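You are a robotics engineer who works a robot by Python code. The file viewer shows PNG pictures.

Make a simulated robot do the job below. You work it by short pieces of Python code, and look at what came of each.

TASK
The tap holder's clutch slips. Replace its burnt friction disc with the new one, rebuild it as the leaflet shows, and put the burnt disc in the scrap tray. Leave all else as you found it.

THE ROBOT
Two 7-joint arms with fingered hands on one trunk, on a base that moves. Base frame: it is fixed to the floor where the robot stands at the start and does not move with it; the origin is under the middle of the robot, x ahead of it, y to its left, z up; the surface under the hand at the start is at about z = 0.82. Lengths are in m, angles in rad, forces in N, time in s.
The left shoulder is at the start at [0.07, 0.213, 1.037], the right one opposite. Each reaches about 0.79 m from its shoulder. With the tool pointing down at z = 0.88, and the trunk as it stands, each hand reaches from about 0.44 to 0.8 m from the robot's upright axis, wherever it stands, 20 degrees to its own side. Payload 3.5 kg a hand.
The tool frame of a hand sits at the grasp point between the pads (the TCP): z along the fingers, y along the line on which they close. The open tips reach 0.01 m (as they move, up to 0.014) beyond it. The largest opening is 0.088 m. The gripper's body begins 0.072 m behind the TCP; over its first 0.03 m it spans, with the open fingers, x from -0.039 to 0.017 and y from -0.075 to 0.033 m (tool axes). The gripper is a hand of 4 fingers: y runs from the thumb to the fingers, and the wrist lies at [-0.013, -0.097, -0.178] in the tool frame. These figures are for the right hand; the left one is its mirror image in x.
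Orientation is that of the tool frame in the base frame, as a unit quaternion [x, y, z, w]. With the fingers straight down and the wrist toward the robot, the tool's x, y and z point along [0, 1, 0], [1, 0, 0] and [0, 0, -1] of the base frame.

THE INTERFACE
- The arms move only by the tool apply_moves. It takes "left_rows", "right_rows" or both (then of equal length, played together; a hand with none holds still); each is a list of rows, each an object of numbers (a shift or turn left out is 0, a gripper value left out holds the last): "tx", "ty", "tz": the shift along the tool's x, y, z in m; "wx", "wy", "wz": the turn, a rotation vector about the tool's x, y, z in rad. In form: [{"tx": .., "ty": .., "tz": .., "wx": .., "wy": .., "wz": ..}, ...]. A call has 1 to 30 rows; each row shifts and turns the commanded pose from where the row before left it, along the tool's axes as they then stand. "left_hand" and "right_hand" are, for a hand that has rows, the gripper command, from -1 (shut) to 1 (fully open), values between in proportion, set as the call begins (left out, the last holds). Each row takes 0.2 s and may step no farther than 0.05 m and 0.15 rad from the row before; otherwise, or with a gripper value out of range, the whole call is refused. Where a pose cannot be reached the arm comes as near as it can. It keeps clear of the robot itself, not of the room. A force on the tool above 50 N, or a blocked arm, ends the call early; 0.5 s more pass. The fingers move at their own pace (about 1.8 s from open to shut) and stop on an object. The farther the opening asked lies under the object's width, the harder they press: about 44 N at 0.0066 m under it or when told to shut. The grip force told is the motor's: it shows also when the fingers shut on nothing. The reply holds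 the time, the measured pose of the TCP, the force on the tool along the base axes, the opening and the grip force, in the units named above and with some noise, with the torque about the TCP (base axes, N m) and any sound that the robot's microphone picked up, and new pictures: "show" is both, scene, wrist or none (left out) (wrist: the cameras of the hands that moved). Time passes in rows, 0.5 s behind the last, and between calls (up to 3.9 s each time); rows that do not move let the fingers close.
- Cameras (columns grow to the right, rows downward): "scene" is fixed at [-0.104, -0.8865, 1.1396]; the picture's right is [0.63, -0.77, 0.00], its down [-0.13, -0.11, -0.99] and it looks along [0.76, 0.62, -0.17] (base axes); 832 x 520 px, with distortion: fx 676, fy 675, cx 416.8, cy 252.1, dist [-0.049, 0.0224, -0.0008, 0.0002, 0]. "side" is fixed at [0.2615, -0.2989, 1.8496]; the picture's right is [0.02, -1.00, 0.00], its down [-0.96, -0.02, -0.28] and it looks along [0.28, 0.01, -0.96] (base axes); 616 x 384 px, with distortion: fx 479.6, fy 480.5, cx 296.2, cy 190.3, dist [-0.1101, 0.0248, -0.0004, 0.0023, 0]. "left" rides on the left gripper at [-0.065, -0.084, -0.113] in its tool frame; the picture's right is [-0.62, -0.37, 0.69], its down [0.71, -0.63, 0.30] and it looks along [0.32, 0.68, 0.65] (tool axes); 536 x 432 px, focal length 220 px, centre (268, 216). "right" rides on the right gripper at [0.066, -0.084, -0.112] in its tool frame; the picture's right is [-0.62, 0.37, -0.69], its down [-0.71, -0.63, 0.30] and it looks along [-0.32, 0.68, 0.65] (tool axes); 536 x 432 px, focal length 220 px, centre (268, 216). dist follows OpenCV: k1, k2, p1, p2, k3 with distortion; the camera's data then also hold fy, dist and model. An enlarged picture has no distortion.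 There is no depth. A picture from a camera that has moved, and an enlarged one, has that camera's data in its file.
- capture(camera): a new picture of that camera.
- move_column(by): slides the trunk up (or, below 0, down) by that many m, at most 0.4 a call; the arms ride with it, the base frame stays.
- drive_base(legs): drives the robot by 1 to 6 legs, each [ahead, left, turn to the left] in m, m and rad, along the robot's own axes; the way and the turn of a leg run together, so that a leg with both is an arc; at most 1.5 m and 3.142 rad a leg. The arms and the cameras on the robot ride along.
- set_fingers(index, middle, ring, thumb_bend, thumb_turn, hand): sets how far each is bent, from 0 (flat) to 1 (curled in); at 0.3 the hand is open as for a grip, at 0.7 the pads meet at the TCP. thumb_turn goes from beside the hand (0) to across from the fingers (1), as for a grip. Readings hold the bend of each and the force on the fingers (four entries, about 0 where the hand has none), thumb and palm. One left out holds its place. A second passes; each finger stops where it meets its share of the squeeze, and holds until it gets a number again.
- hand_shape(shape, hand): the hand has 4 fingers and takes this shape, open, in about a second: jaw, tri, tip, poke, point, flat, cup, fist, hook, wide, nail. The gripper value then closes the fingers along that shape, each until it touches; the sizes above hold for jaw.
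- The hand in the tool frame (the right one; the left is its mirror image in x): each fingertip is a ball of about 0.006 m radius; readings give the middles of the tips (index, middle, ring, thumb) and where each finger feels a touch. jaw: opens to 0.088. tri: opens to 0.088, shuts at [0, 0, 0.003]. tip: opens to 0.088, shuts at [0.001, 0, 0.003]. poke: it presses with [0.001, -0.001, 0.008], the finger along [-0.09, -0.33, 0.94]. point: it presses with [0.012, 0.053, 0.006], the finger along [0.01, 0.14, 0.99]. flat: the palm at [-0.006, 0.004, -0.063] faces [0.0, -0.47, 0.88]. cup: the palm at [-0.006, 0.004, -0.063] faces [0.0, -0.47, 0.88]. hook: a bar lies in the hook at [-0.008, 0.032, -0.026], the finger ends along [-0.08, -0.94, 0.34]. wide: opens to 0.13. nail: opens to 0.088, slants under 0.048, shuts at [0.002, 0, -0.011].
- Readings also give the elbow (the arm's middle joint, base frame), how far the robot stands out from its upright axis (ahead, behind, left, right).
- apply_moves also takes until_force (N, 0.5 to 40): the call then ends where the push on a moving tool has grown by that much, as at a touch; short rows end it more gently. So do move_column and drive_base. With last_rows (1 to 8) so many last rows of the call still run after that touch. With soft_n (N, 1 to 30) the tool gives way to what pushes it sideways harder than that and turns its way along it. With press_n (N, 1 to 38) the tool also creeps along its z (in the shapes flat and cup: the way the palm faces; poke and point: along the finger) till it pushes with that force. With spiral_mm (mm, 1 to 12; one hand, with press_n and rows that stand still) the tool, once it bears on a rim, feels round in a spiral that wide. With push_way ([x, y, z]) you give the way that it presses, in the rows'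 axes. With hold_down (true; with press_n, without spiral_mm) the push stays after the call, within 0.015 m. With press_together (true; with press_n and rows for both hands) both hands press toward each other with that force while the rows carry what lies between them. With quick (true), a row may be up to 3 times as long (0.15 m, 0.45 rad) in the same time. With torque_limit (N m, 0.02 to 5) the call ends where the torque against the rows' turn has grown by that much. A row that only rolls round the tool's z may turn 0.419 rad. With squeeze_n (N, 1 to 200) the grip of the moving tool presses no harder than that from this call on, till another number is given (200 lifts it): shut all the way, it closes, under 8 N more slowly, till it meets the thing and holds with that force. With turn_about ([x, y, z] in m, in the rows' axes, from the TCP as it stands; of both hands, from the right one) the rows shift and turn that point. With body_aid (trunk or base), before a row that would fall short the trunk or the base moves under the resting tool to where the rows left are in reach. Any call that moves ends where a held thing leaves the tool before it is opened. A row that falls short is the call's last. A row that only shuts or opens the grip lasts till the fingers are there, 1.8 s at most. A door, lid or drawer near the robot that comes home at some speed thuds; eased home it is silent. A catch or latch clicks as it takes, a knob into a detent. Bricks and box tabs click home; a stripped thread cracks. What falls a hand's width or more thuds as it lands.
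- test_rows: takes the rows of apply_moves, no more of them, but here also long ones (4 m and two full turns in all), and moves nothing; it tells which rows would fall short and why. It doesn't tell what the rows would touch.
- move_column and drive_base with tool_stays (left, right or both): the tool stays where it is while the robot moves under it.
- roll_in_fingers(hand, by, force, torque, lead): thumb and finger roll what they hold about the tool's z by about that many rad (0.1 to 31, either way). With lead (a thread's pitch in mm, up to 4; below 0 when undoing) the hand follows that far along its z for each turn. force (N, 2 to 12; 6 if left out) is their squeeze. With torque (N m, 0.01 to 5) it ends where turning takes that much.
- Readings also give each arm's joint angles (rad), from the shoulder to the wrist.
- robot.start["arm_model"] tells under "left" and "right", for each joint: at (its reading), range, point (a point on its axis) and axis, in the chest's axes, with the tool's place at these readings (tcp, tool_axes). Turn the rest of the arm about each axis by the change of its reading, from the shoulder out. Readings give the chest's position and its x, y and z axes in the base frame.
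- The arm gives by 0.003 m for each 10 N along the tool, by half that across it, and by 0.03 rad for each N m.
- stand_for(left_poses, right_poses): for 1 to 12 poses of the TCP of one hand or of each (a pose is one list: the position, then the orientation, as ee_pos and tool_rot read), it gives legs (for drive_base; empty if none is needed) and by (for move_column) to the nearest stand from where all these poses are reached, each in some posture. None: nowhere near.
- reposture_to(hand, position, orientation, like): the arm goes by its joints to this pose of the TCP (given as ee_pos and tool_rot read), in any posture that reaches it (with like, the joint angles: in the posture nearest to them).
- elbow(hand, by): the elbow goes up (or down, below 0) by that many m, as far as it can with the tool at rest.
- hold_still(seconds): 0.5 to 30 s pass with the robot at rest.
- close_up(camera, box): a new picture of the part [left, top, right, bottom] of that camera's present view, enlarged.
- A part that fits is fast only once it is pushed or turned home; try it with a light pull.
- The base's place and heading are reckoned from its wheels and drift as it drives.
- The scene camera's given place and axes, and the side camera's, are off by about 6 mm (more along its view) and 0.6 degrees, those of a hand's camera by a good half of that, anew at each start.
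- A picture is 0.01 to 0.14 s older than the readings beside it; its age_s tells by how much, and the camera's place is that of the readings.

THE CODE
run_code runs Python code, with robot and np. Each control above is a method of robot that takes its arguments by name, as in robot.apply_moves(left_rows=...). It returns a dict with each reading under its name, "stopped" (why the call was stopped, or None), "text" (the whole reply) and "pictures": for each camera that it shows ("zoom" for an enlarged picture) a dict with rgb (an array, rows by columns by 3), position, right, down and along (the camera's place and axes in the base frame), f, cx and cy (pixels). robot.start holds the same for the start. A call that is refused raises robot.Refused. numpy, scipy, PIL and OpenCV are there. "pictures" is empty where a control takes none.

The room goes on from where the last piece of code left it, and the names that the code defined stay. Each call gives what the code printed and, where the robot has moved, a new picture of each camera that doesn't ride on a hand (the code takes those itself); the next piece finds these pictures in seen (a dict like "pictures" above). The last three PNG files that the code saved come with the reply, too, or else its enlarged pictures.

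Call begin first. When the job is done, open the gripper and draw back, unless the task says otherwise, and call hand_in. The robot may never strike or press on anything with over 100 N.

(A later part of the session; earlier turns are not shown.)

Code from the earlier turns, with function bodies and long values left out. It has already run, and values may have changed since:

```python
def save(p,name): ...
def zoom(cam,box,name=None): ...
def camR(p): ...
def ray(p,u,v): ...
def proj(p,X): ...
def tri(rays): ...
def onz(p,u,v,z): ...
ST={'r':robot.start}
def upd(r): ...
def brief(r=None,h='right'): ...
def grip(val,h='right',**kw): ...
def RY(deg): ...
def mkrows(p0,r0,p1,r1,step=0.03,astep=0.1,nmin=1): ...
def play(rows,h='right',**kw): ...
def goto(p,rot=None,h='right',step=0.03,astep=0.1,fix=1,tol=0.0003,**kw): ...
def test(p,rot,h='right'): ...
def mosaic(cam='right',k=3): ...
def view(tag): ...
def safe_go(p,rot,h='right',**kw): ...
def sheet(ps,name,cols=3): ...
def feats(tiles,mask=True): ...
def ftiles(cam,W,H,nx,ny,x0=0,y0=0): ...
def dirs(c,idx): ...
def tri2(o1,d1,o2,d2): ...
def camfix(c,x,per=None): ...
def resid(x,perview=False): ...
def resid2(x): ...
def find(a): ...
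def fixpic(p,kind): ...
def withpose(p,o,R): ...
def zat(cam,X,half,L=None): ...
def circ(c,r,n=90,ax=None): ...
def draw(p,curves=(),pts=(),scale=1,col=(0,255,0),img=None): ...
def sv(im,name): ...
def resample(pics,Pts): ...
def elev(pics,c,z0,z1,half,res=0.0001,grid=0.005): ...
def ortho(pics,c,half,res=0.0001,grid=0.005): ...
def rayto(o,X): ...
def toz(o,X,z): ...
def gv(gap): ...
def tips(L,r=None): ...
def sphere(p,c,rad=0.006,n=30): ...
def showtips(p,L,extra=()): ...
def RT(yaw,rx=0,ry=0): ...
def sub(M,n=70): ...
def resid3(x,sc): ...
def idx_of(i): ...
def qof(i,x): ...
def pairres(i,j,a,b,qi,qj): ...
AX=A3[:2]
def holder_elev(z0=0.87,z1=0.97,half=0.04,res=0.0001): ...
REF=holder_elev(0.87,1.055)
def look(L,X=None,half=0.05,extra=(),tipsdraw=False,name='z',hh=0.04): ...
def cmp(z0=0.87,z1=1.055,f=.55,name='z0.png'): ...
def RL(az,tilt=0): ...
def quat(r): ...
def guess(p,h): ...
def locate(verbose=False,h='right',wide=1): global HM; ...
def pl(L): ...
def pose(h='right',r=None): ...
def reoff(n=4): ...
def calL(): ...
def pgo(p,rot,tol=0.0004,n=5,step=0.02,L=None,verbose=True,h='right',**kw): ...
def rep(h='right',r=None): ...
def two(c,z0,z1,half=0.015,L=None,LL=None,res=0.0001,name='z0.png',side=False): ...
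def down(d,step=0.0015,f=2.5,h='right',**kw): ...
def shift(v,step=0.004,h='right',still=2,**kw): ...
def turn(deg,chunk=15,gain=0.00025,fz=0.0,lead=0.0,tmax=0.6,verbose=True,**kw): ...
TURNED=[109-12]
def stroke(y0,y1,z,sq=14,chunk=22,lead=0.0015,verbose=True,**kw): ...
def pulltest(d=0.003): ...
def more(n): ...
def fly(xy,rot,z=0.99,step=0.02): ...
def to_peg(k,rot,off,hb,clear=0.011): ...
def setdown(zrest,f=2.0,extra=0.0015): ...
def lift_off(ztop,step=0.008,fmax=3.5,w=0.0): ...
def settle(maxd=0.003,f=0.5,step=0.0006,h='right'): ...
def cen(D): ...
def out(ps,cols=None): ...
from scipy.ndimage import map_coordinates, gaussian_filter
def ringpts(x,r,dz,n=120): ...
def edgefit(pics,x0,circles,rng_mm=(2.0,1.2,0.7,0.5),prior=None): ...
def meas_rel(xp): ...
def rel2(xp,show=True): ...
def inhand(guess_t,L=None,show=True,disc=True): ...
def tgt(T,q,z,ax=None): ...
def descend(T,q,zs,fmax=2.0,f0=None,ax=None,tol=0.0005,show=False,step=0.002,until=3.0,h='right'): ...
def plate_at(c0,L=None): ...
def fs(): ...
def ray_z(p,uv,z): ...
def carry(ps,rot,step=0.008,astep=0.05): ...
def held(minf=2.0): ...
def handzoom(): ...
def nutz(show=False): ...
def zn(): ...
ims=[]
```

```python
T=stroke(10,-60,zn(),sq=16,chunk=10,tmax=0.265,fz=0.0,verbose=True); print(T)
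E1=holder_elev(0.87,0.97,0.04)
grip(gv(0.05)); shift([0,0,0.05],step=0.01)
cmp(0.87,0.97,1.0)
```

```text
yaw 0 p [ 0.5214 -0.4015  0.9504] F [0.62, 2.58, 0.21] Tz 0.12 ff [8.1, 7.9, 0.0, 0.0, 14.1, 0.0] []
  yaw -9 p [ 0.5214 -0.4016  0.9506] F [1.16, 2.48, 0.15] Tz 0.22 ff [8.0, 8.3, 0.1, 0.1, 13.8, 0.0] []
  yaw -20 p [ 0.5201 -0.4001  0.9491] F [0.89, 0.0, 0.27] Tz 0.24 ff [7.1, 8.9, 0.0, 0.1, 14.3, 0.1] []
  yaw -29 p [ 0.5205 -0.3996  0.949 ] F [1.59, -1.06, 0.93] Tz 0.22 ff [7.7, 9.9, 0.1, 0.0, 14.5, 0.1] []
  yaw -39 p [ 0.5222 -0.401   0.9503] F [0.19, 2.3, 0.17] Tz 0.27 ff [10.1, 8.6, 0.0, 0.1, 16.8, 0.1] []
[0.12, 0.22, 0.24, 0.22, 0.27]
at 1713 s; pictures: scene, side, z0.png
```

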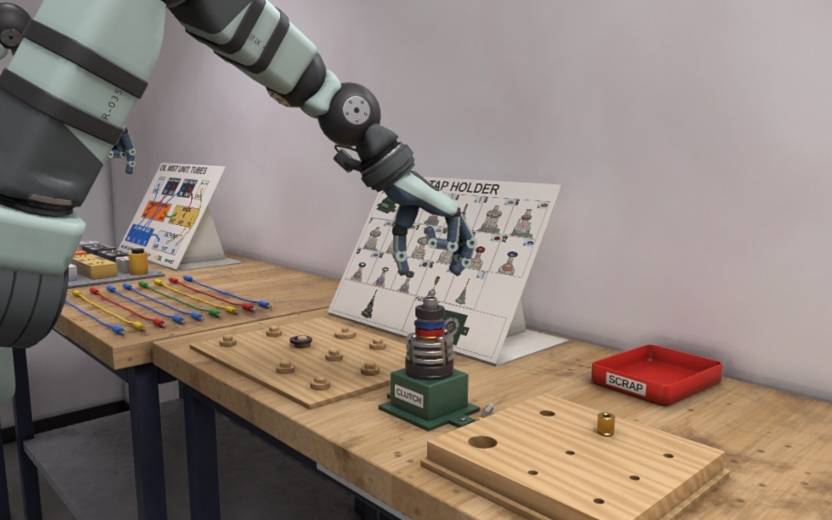

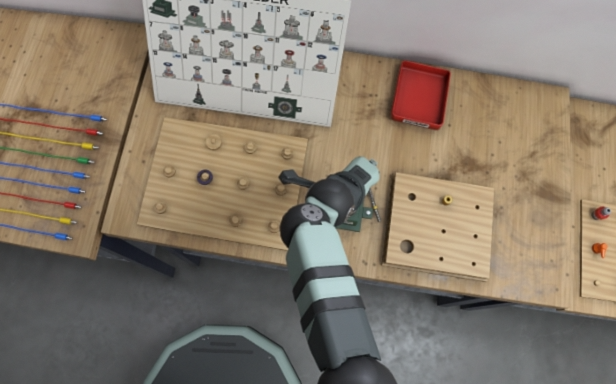

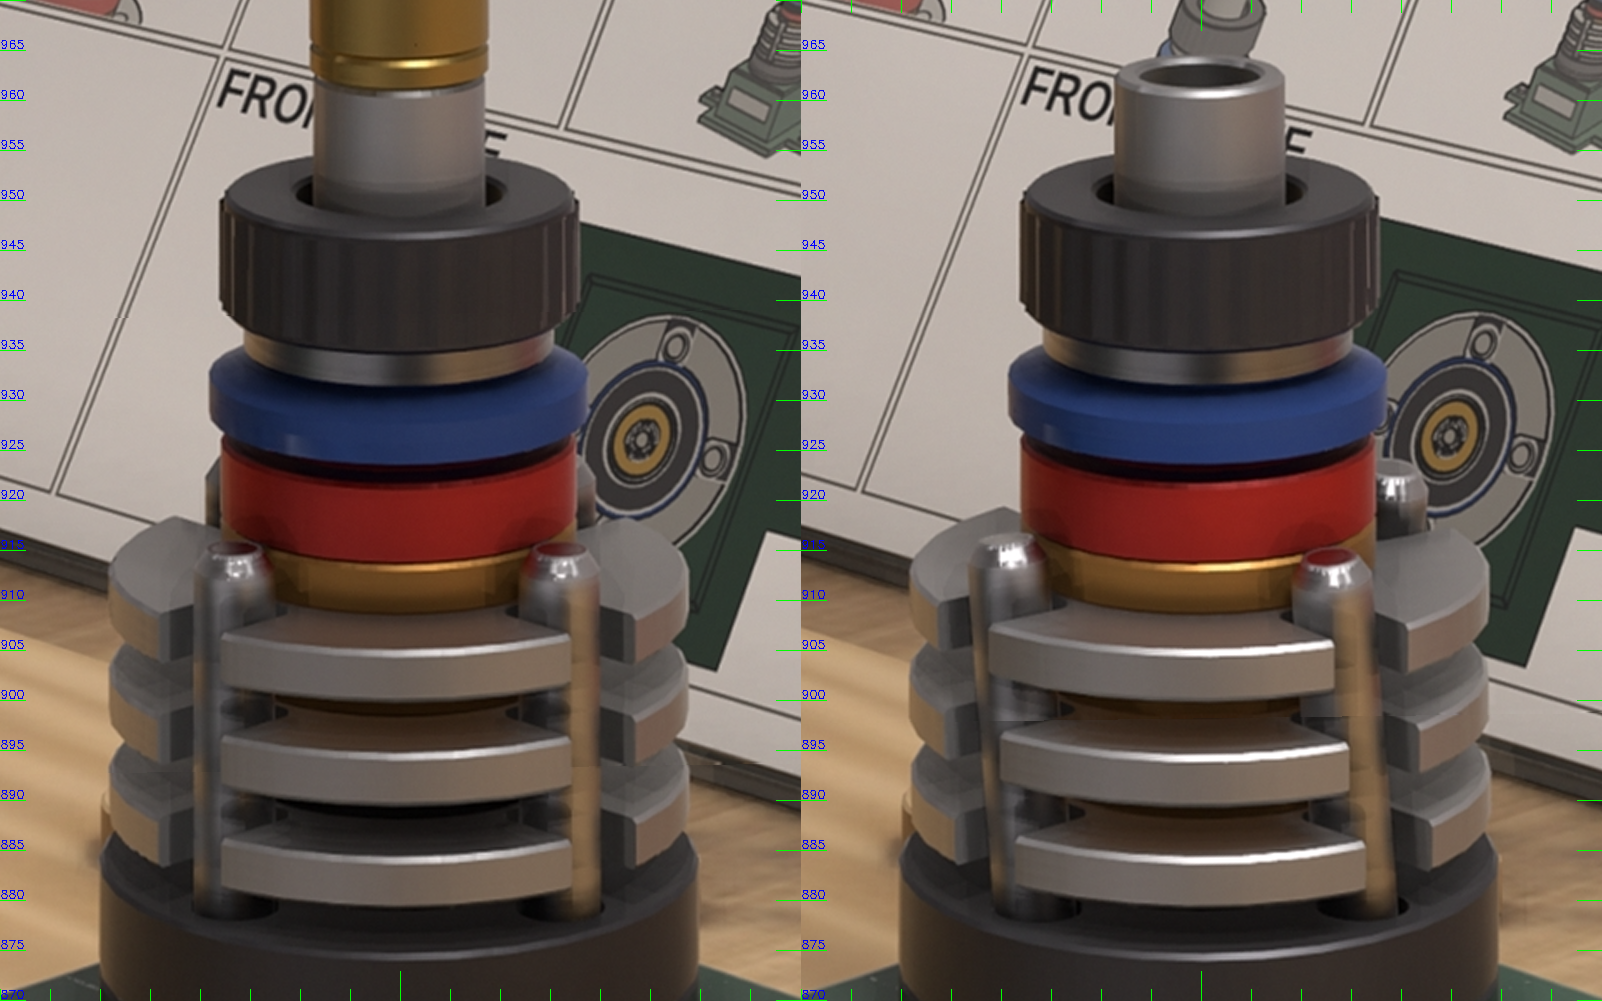

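```python
def heights(n=3):
    E=np.mean([holder_elev(0.87,0.97).astype(float) for i in range(n)],0); Rf=REF[850:850+E.shape[0]].astype(float)
    res={}
    for name,(a,b,x0,x1) in dict(nuttop=(220,255,350,450),nutback=(150,200,240,290),washer=(335,400,350,450),blue=(445,500,350,450),redbot=(545,580,350,450),p9=(640,712,350,450),p5=(840,920,350,450),hub=(940,975,350,450)).items():
        ga=np.gradient(gaussian_filter(Rf[:,x0:x1].mean(1),(1.5,0)),axis=0); gb=np.gradient(gaussian_filter(E[:,x0:x1].mean(1),(1.5,0)),axis=0)
        s=np.arange(-12,13); cc=np.array([(ga[a:b]*gb[a+k:b+k]).sum() for k in s]); j=int(np.clip(cc.argmax(),1,len(s)-2))
        res[name]=round(-(s[j]+0.5*(cc[j-1]-cc[j+1])/(cc[j-1]-2*cc[j]+cc[j+1]))*0.1,3)
    print('higher than at first by mm:',res); return res
heights()
pd=zat('side',[*AX,0.91],0.05)
```

```text
higher than at first by mm: {'nuttop': np.float64(0.14), 'nutback': np.float64(0.138), 'washer': np.float64(0.09), 'blue': np.float64(0.084), 'redbot': np.float64(0.052), 'p9': np.float64(0.047), 'p5': np.float64(-0.006), 'hub': np.float64(-0.031)}
at 1713 s; pictures: 5891_zoom.png, 5892_zoom.png, 5893_zoom.png
```

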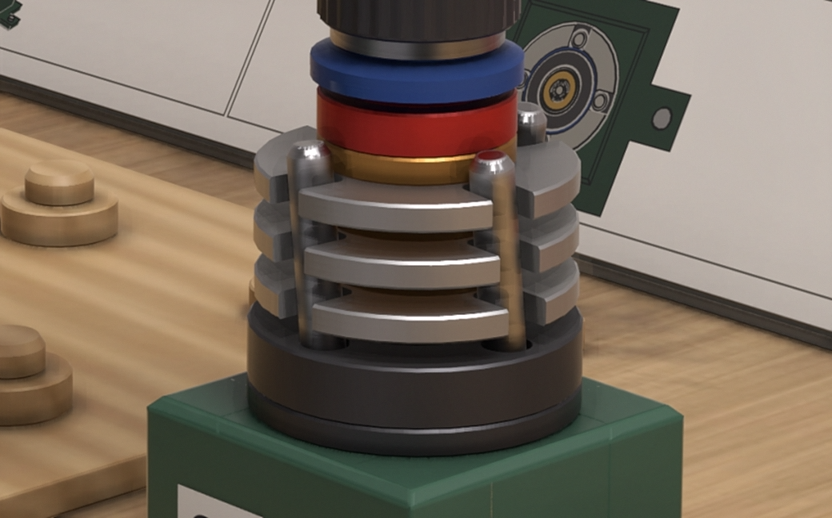

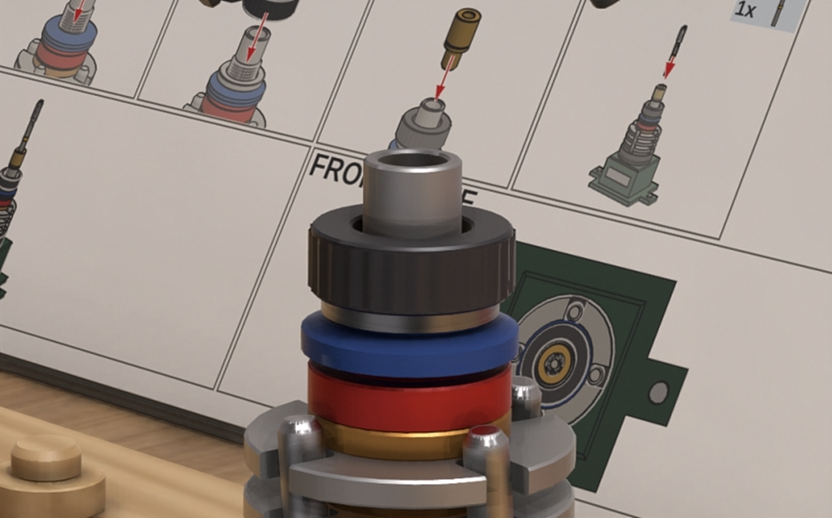

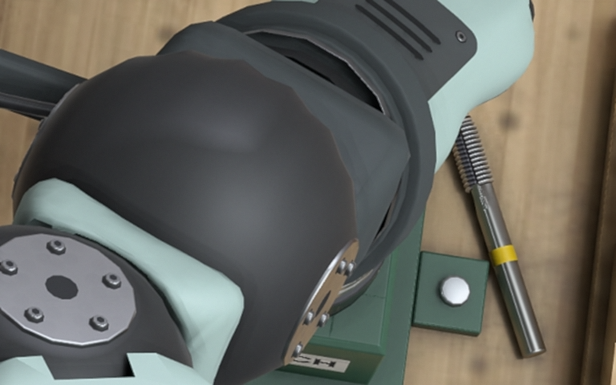

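```python
def plategrip(yaw,z=0.9148,sq=16):
    play([{}],squeeze_n=30)
    if ST['r']['right_shape']!='fingers':
        upd(robot.hand_shape(shape='jaw',hand='right'))
    upd(robot.set_fingers(index=0.40,middle=0.40,ring=0.17,thumb_bend=0.39,hand='right')); upd(robot.hold_still(seconds=1.0)); fs()
    q=RY(yaw); T=np.array([-0.0009,0.0005,0])
    goto(tgt(T,q,0.99),q,fix=0); L=pgo(tgt(T,q,0.96),q,tol=0.0006,step=0.01,n=2,verbose=False); fs()
    L=pgo(tgt(T,q,z),q,tol=0.0006,step=0.004,n=4,L=L,until_force=3); rep(); fs()
    play([{}],squeeze_n=sq)
    return L
L=plategrip(-59)
out([holder_elev(0.88,0.97,0.05)])
```

```text
[0.31, 0.4, 0.17, 0.42, 0.97] [[0.0048, 0.0481, 0.0027], [-0.0092, 0.0387, 0.0031], [-0.0253, 0.0658, -0.0059], [0.0023, -0.0407, 0.0013]] [0.0, 0.0, 0.0, 0.0, 0.1, 0.1] 0.0745 0.2
[0.31, 0.4, 0.17, 0.42, 0.97] [[0.0048, 0.0481, 0.0027], [-0.0092, 0.0387, 0.0031], [-0.0253, 0.0658, -0.0059], [0.0023, -0.0407, 0.0013]] [0.0, 0.1, 0.0, 0.0, 0.0, 0.0] 0.0745 0.0
  loc n 492 tcp [ 0.5213 -0.4015  0.9153] rot [ -0.2   -0.09 -59.16] read [ 0.5199 -0.4017  0.916 ] F [0.6, -0.3, -0.4]
  r stop=None pos=[ 0.5199 -0.4017  0.916 ] F=[0.6, -0.3, -0.4] T=[-0.02, 0.02, -0.01] gap=0.0745 gf=0.1 ff=[0.0, 0.0, 0.0, 0.0, 0.1, 0.0]
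     touch None ["right joints allow a turn about the tool's z of: [3.491, -4.887]"]
[0.31, 0.4, 0.17, 0.42, 0.97] [[0.0048, 0.0481, 0.0027], [-0.0092, 0.0387, 0.0031], [-0.0253, 0.0658, -0.0059], [0.0023, -0.0407, 0.0013]] [0.0, 0.0, 0.0, 0.0, 0.1, 0.0] 0.0745 0.1
at 1723 s; pictures: scene, side, p78.png
```

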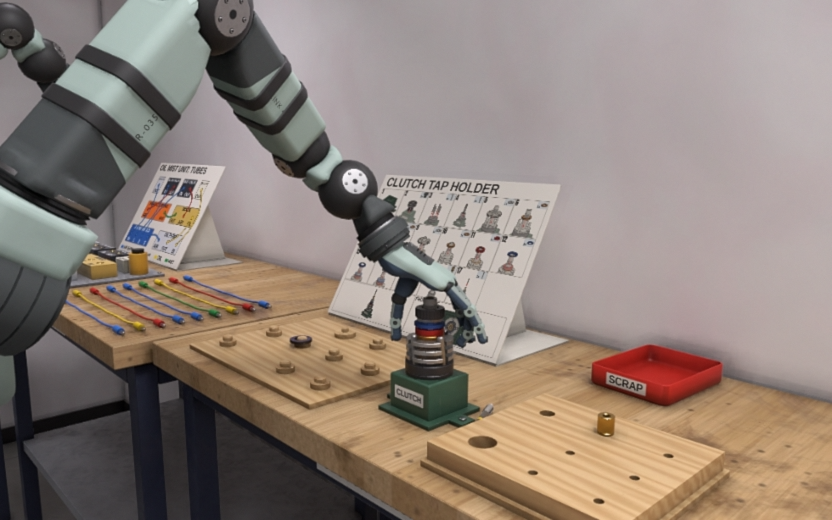

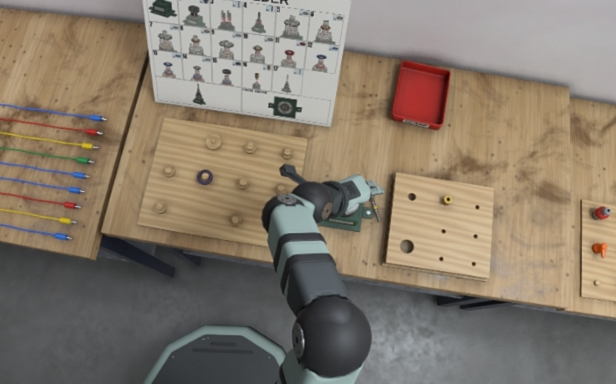

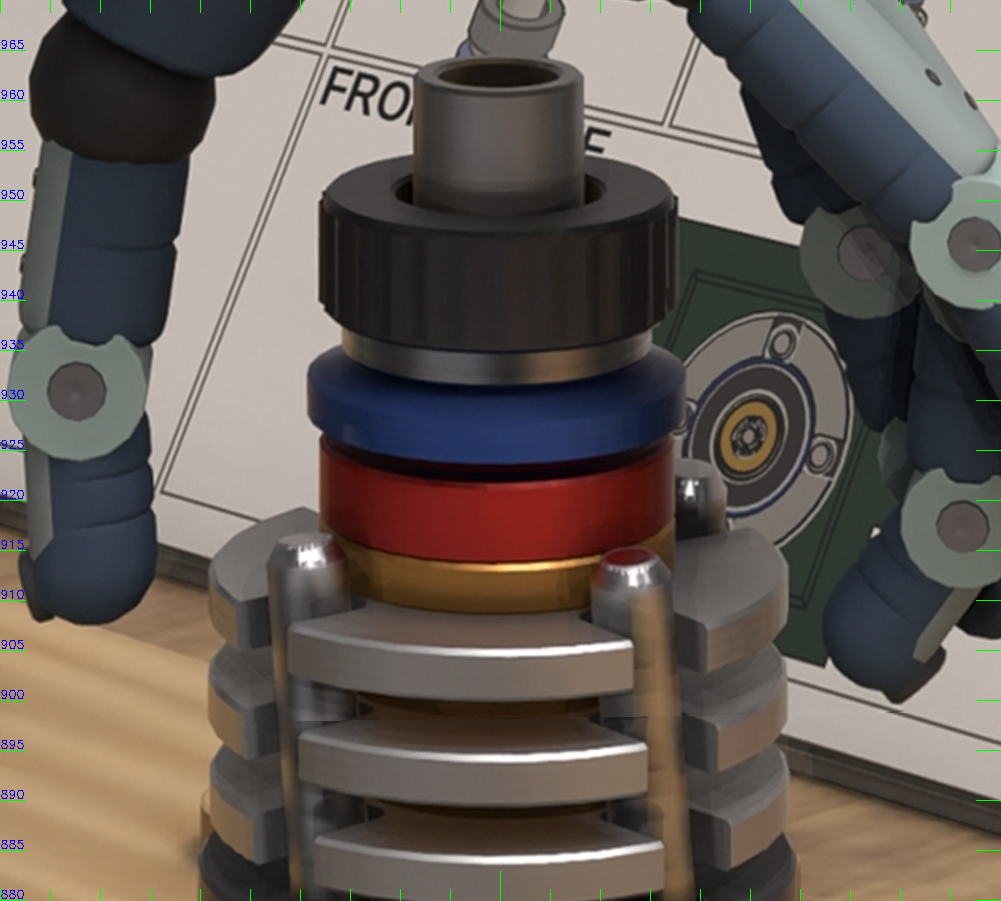

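```python
play([{}],squeeze_n=30)
upd(robot.set_fingers(index=0.30,middle=0.28,hand='right')); fs()
upd(robot.set_fingers(index=0.41,hand='right')); fs()
upd(robot.set_fingers(middle=0.41,thumb_bend=0.41,hand='right')); fs()
upd(robot.hold_still(seconds=0.5)); fs()
```

```text
[0.3, 0.28, 0.17, 0.41, 0.97] [[0.0049, 0.0487, 0.0013], [-0.0086, 0.0529, 0.0025], [-0.0253, 0.0658, -0.0059], [0.0023, -0.0407, 0.0013]] [0.0, 0.1, 0.1, 0.1, 0.0, 0.1] 0.0755 0.1
[0.3, 0.28, 0.17, 0.4, 0.97] [[0.0049, 0.0487, 0.0013], [-0.0086, 0.0529, 0.0025], [-0.0253, 0.0658, -0.0059], [0.0023, -0.0407, 0.0013]] [0.1, 0.0, 0.1, 0.0, 0.0, 0.0] 0.0755 0.0
[0.3, 0.41, 0.17, 0.44, 0.97] [[0.0049, 0.0487, 0.0013], [-0.0095, 0.0384, 0.0034], [-0.0253, 0.0658, -0.0059], [0.0021, -0.0376, 0.0025]] [0.1, 0.0, 0.0, 0.1, 0.0, 0.0] 0.0721 0.0
[0.3, 0.41, 0.17, 0.44, 0.97] [[0.0049, 0.0487, 0.0013], [-0.0095, 0.0384, 0.0034], [-0.0253, 0.0658, -0.0059], [0.0021, -0.0376, 0.0025]] [0.1, 0.0, 0.1, 0.0, 0.0, 0.1] 0.0721 0.0
at 1726 s; pictures: scene, side
```

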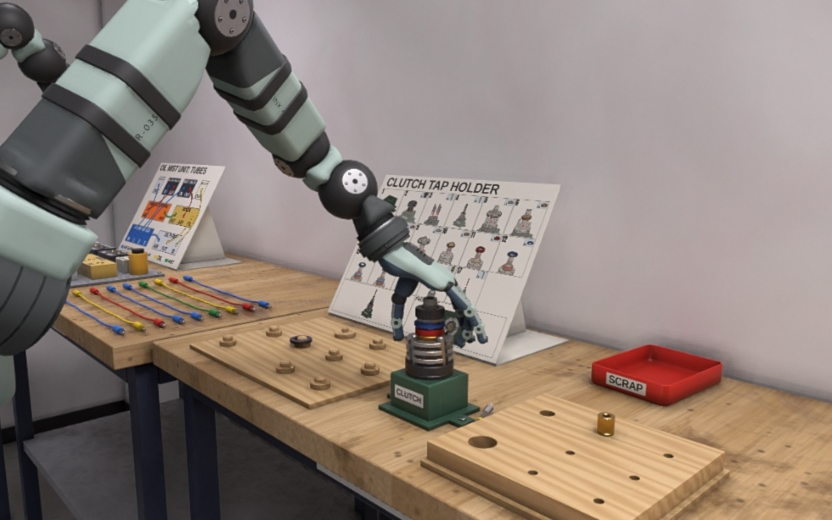

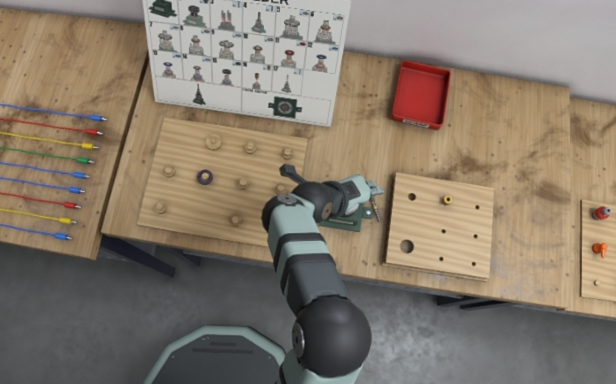

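```python
shift([0,0,0.085],step=0.01); fs()
upd(robot.set_fingers(index=0.41,hand='right')); fs()
upd(robot.set_fingers(index=0.55,hand='right')); fs()
upd(robot.hold_still(seconds=1.0)); fs()
upd(robot.set_fingers(index=0.41,hand='right')); fs()
upd(robot.hold_still(seconds=1.0)); fs()
```

```text
[0.3, 0.41, 0.17, 0.45, 0.97] [[0.0049, 0.0487, 0.0013], [-0.0095, 0.0384, 0.0034], [-0.0253, 0.0658, -0.0059], [0.0021, -0.0376, 0.0025]] [0.0, 0.0, 0.0, 0.1, 0.0, 0.1] 0.0721 0.1
[0.4, 0.41, 0.17, 0.45, 0.97] [[0.0049, 0.0393, 0.0042], [-0.0095, 0.0384, 0.0034], [-0.0253, 0.0658, -0.0059], [0.0021, -0.0376, 0.0025]] [0.0, 0.0, 0.0, 0.1, 0.0, 0.0] 0.0622 0.1
[0.55, 0.41, 0.17, 0.43, 0.97] [[0.0046, 0.0218, 0.0039], [-0.0095, 0.0384, 0.0034], [-0.0253, 0.0658, -0.0059], [0.0016, -0.039, 0.0014]] [0.1, 0.1, 0.1, 0.0, 0.0, 0.1] 0.0461 0.1
[0.55, 0.41, 0.17, 0.43, 0.97] [[0.0046, 0.0218, 0.0039], [-0.0095, 0.0384, 0.0034], [-0.0253, 0.0658, -0.0059], [0.0016, -0.039, 0.0014]] [0.0, 0.0, 0.0, 0.0, 0.1, 0.0] 0.0461 0.0
[0.41, 0.41, 0.17, 0.44, 0.97] [[0.0051, 0.0379, 0.0034], [-0.0095, 0.0384, 0.0034], [-0.0253, 0.0658, -0.0059], [0.0016, -0.0376, 0.0023]] [0.0, 0.0, 0.1, 0.1, 0.1, 0.0] 0.0614 0.2
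[0.41, 0.41, 0.17, 0.45, 0.97] [[0.0051, 0.0379, 0.0034], [-0.0095, 0.0384, 0.0034], [-0.0253, 0.0658, -0.0059], [0.0016, -0.0376, 0.0023]] [0.0, 0.0, 0.1, 0.0, 0.0, 0.1] 0.0614 0.0
at 1734 s; pictures: scene, side
```

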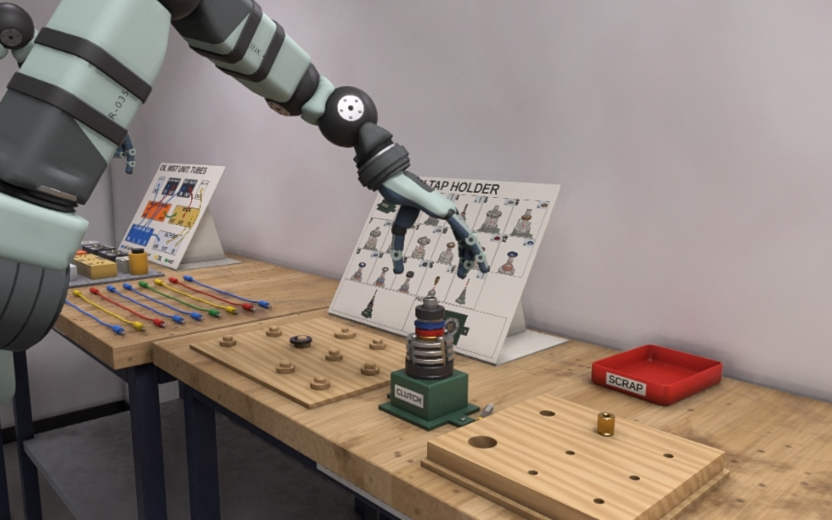

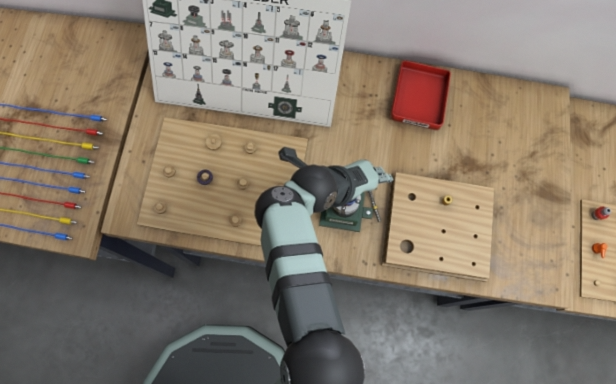

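```python
q=RY(-59); T=np.array([-0.0009,0.0005,0])
L=pgo(tgt(T,q,0.96),q,tol=0.0006,step=0.01,n=2,verbose=False); fs()
L=pgo(tgt(T,q,0.9146),q,tol=0.0005,step=0.004,n=4,L=L,until_force=3); fs()
play([{}],squeeze_n=16)
upd(robot.set_fingers(index=0.53,middle=0.53,thumb_bend=0.55,hand='right')); upd(robot.hold_still(seconds=1.0)); rep(); fs()
ims=[holder_elev(0.875,0.925,0.035)]
for k in range(3):
    T_=turn(4,chunk=4,tmax=0.5); ims.append(holder_elev(0.875,0.925,0.035))
out(ims,2)
```

```text
[0.41, 0.41, 0.17, 0.45, 0.97] [[0.0051, 0.0379, 0.0034], [-0.0095, 0.0384, 0.0034], [-0.0253, 0.0658, -0.0059], [0.0016, -0.0376, 0.0023]] [0.0, 0.0, 0.0, 0.0, 0.1, 0.1] 0.0614 0.0
  loc n 369 tcp [ 0.5216 -0.4021  0.9148] rot [  0.15  -0.15 -59.23] read [ 0.5195 -0.402   0.915 ] F [-0.2, -0.1, 0.2]
[0.41, 0.41, 0.17, 0.45, 0.97] [[0.0051, 0.0379, 0.0034], [-0.0095, 0.0384, 0.0034], [-0.0253, 0.0658, -0.0059], [0.0016, -0.0376, 0.0023]] [0.1, 0.0, 0.0, 0.1, 0.0, 0.0] 0.0614 0.0
  r stop=None pos=[ 0.5205 -0.4008  0.9162] F=[-0.37, 0.75, 1.54] T=[-0.01, -0.03, 0.03] gap=0.0493 gf=10.5 ff=[5.3, 4.9, 0.1, 0.0, 10.4, 0.0]
     touch [[0.0047, 0.0283, 0.0039], [-0.0091, 0.0281, 0.0042], None, [0.0039, -0.0279, 0.0025]] []
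[0.45, 0.46, 0.17, 0.49, 0.97] [[0.0052, 0.0319, 0.0041], [-0.009, 0.0326, 0.0037], [-0.0253, 0.0658, -0.0059], [0.0044, -0.0318, 0.0027]] [5.3, 4.9, 0.1, 0.0, 10.4, 0.0] 0.0493 10.5
  yaw -55 p [ 0.5208 -0.4015  0.9162] F [0.15, 1.67, 1.31] Tz 0.04 ff [3.4, 2.9, 0.0, 0.0, 7.1, 0.0] []
  yaw -51 p [ 0.5206 -0.4012  0.9166] F [1.31, 2.13, 2.18] Tz 0.05 ff [1.8, 1.5, 0.0, 0.1, 5.5, 0.0] []
  yaw -47 p [ 0.5206 -0.4016  0.9147] F [1.91, 1.34, 1.91] Tz -0.01 ff [2.5, 1.7, 0.0, 0.0, 5.7, 0.1] []
at 1747 s; pictures: scene, side, p79.png
```

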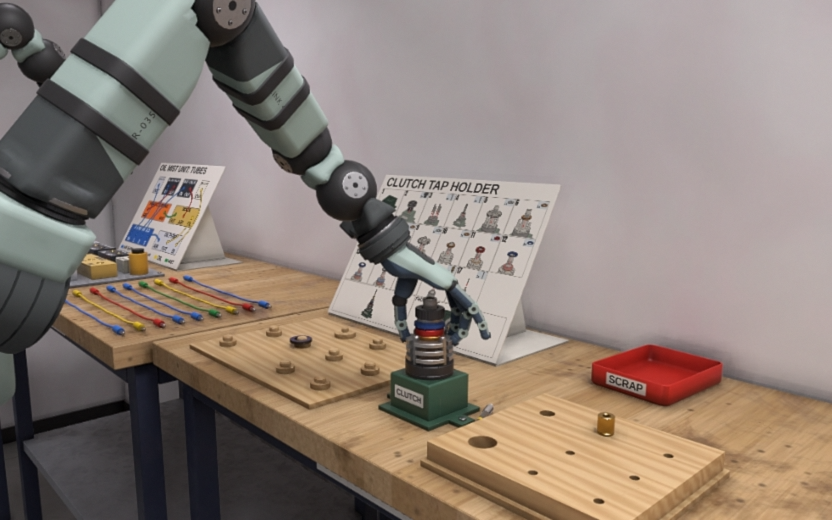

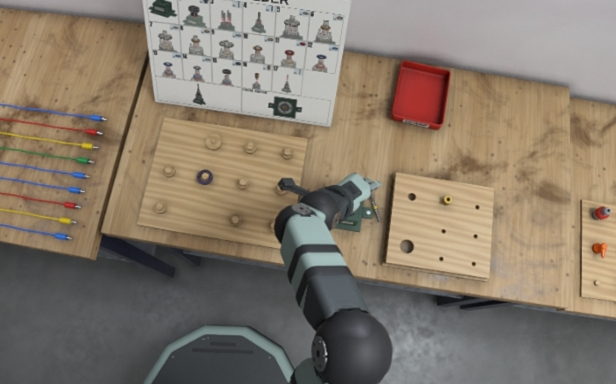

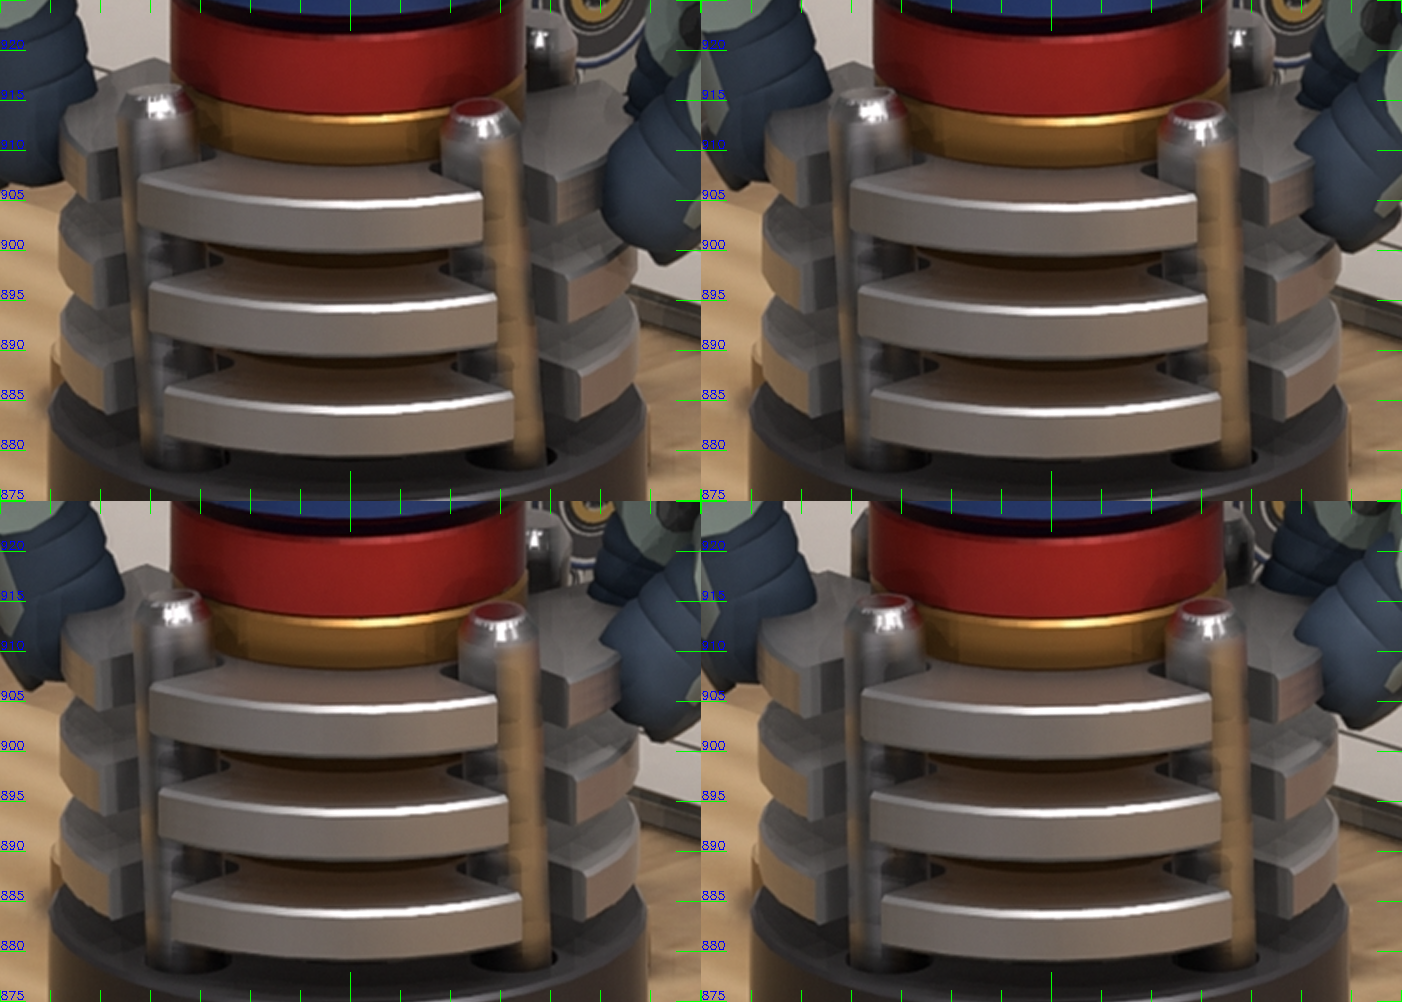

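```python
upd(robot.set_fingers(index=0.38,middle=0.38,thumb_bend=0.38,hand='right')); fs()
shift([0,0,0.085],step=0.01); heights(2)
play([{}],squeeze_n=30); upd(robot.hand_shape(shape='tri',hand='right')); grip(gv(0.048)); fs()
q=RY(0); goto(np.r_[AX,0.985]-q.apply(cen(0.036)),q,fix=0); fs()
T_=stroke(0,-50,0.9483,sq=17,chunk=10,tmax=0.33,fz=0.0,verbose=True); print(T_)
grip(gv(0.05)); shift([0,0,0.05],step=0.01); heights(2)
cmp(0.87,0.97,0.8)
```

```text
[0.38, 0.38, 0.17, 0.41, 0.98] [[0.0051, 0.0409, 0.003], [-0.0089, 0.0414, 0.0037], [-0.0253, 0.0658, -0.0059], [-0.001, -0.0422, 0.0026]] [0.1, 0.0, 0.0, 0.1, 0.1, 0.0] 0.0684 0.0
higher than at first by mm: {'nuttop': np.float64(-0.039), 'nutback': np.float64(-0.028), 'washer': np.float64(-0.107), 'blue': np.float64(-0.107), 'redbot': np.float64(-0.209), 'p9': np.float64(-0.38), 'p5': np.float64(-0.14), 'hub': np.float64(-0.07)}
[0.48, 0.48, 0.95, 0.49, 1.0] [[0.0071, 0.0295, 0.0033], [-0.0068, 0.0298, 0.0026], [-0.021, -0.0069, -0.0481], [0.0, -0.0292, 0.0023]] [0.0, 0.0, 0.0, 0.0, 0.0, 0.0] 0.0468 0.0
[0.48, 0.49, 0.95, 0.49, 1.0] [[0.0071, 0.0299, 0.0029], [-0.0067, 0.0298, 0.0035], [-0.021, -0.0069, -0.0481], [0.0, -0.0292, 0.0023]] [0.1, 0.0, 0.0, 0.0, 0.0, 0.0] 0.047 0.1
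  yaw -10 p [ 0.5202 -0.4044  0.9488] F [0.23, 0.89, -0.22] Tz 0.11 ff [7.8, 7.0, 0.0, 0.1, 15.0, 0.1] []
  yaw -20 p [ 0.5207 -0.4042  0.9487] F [-0.55, 0.67, -0.08] Tz 0.24 ff [9.4, 6.6, 0.0, 0.1, 17.8, 0.0] []
  yaw -30 p [ 0.5201 -0.4049  0.9489] F [-1.4, -0.54, 0.31] Tz 0.27 ff [9.1, 6.5, 0.1, 0.0, 18.7, 0.0] []
  yaw -39 p [ 0.5187 -0.4042  0.9492] F [-2.4, -2.12, 0.09] Tz 0.31 ff [10.0, 7.0, 0.1, 0.1, 19.4, 0.0] []
  yaw -49 p [ 0.5196 -0.4045  0.9486] F [-2.37, -0.38, 0.07] Tz 0.3 ff [10.6, 6.2, 0.0, 0.1, 19.9, 0.0] []
[0.11, 0.24, 0.27, 0.31, 0.3]
higher than at first by mm: {'nuttop': np.float64(0.029), 'nutback': np.float64(0.014), 'washer': np.float64(-0.006), 'blue': np.float64(0.072), 'redbot': np.float64(0.002), 'p9': np.float64(-0.138), 'p5': np.float64(0.105), 'hub': np.float64(0.075)}
at 1774 s; pictures: scene, side, z0.png
```

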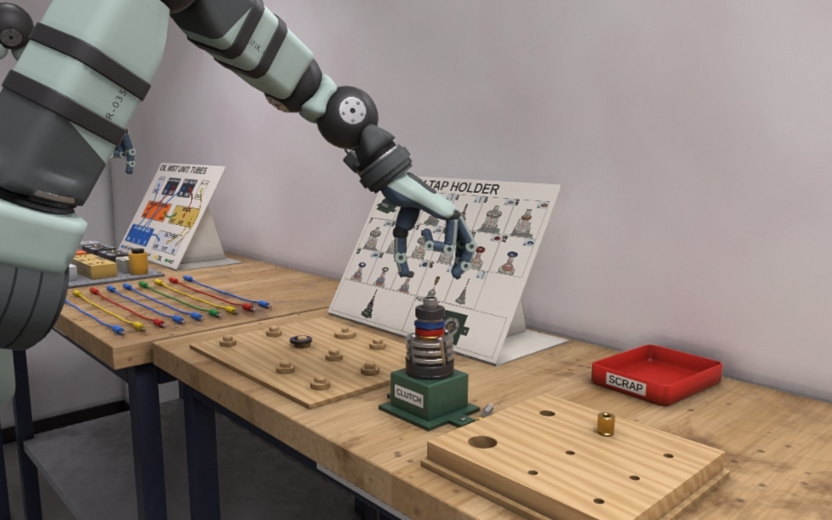

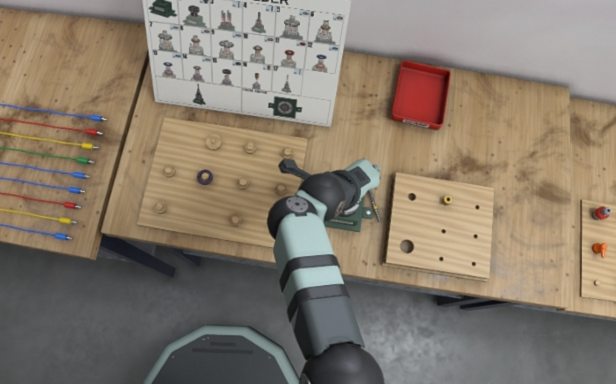

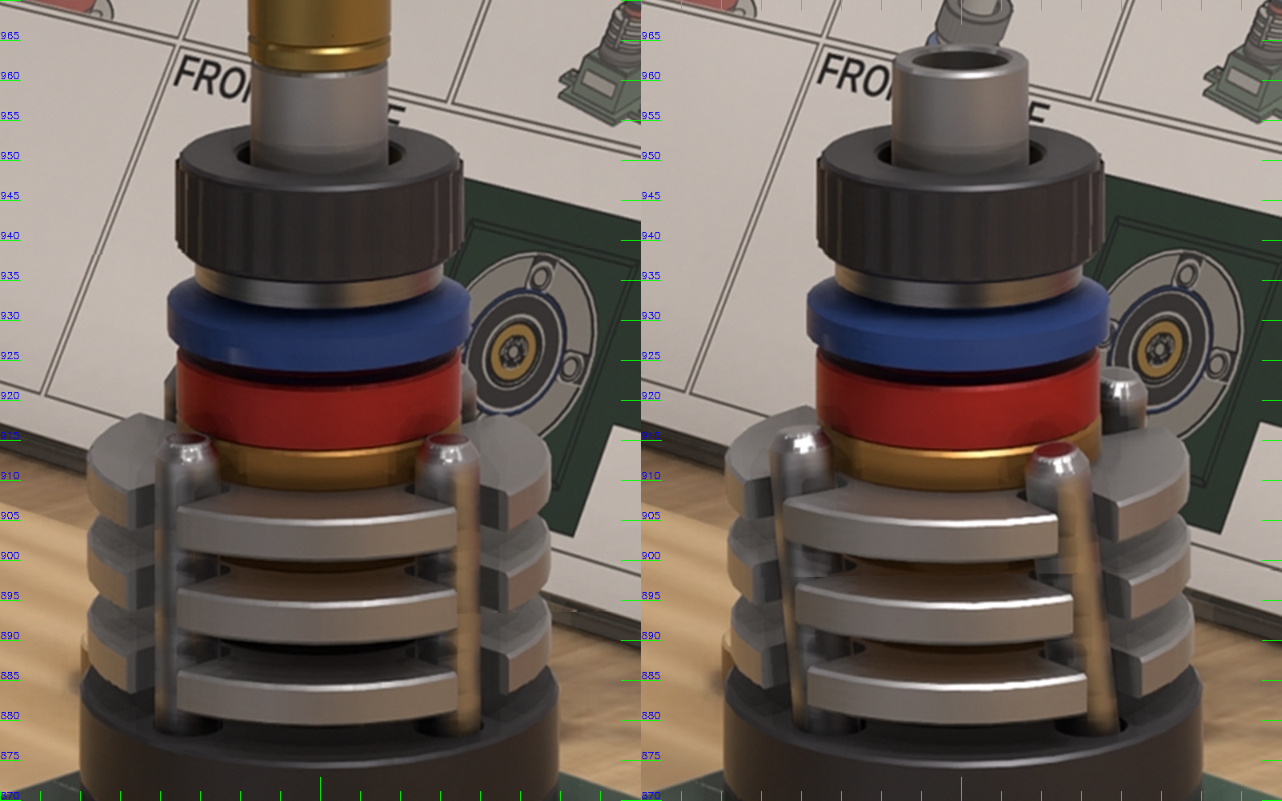

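```python
def finger_ready():
    play([{}],squeeze_n=30)
    upd(robot.hand_shape(shape='jaw',hand='right'))
    for k in range(5):
        upd(robot.set_fingers(index=0.41,middle=0.41,ring=0.17,thumb_bend=0.39,hand='right')); upd(robot.hold_still(seconds=0.6)); fs()
        if ST['r']['right_bend'][0]>0.39: return True
        upd(robot.set_fingers(index=0.55,hand='right'))
    return False
print(finger_ready())
q=RY(-63); T=np.array([-0.0006,0.0003,0])
goto(tgt(T,q,0.99),q,fix=0)
L=pgo(tgt(T,q,0.96),q,tol=0.0006,step=0.01,n=2,verbose=False); fs()
L=pgo(tgt(T,q,0.9126),q,tol=0.0005,step=0.004,n=4,L=L,until_force=3); fs()
play([{}],squeeze_n=16)
upd(robot.set_fingers(index=0.55,middle=0.55,thumb_bend=0.57,hand='right')); upd(robot.hold_still(seconds=1.0)); rep(); fs()
ims=[holder_elev(0.875,0.925,0.035)]
for k in range(3):
    T_=turn(4,chunk=4,tmax=0.5); ims.append(holder_elev(0.875,0.925,0.035))
out(ims,2)
```

```text
[0.32, 0.41, 0.17, 0.42, 0.97] [[0.0052, 0.0474, 0.0032], [-0.0088, 0.0382, 0.0028], [-0.024, 0.0653, -0.0061], [0.0023, -0.0401, 0.0022]] [0.0, 0.1, 0.0, 0.0, 0.1, 0.0] 0.0729 0.1
[0.41, 0.41, 0.17, 0.42, 0.97] [[0.0048, 0.038, 0.0046], [-0.0088, 0.0382, 0.0028], [-0.024, 0.0653, -0.0061], [0.0023, -0.0401, 0.0022]] [0.0, 0.0, 0.1, 0.1, 0.1, 0.1] 0.0639 0.0
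True
[0.41, 0.41, 0.17, 0.42, 0.97] [[0.0048, 0.038, 0.0046], [-0.0088, 0.0382, 0.0028], [-0.024, 0.0653, -0.0061], [0.0023, -0.0401, 0.0022]] [0.0, 0.1, 0.0, 0.1, 0.0, 0.0] 0.0639 0.0
  loc n 404 tcp [ 0.5211 -0.4022  0.9119] rot [  0.02   0.1  -62.99] read [ 0.5201 -0.4028  0.9115] F [0.0, -0.1, -0.3]
[0.41, 0.41, 0.17, 0.42, 0.97] [[0.0048, 0.038, 0.0046], [-0.0088, 0.0382, 0.0028], [-0.024, 0.0653, -0.0061], [0.0023, -0.0401, 0.0022]] [0.1, 0.0, 0.1, 0.0, 0.0, 0.1] 0.0639 0.0
  r stop=None pos=[ 0.5201 -0.4038  0.9114] F=[1.35, -2.57, -1.72] T=[-0.02, -0.01, -0.01] gap=0.0517 gf=1.8 ff=[1.6, 2.0, 0.0, 0.0, 0.1, 0.0]
     touch [[0.0045, 0.0271, 0.006], [-0.0083, 0.0263, 0.0059], None, None] []
[0.46, 0.47, 0.17, 0.44, 0.96] [[0.0051, 0.0311, 0.0052], [-0.0093, 0.0318, 0.004], [-0.024, 0.0653, -0.0061], [0.004, -0.0351, 0.0028]] [1.6, 2.0, 0.0, 0.0, 0.1, 0.0] 0.0517 1.8
  yaw -60 p [ 0.5204 -0.4036  0.9114] F [0.18, -2.14, -3.3] Tz -0.02 ff [1.6, 2.3, 0.0, 0.1, 0.0, 0.1] []
  yaw -55 p [ 0.5215 -0.4036  0.9107] F [0.02, -0.75, -3.05] Tz -0.05 ff [0.5, 0.8, 0.0, 0.1, 0.2, 0.0] []
  yaw -51 p [ 0.521  -0.4038  0.9103] F [0.82, -0.18, -3.39] Tz -0.05 ff [0.9, 1.5, 0.0, 0.0, 0.1, 0.0] []
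at 1794 s; pictures: scene, side, p80.png
```

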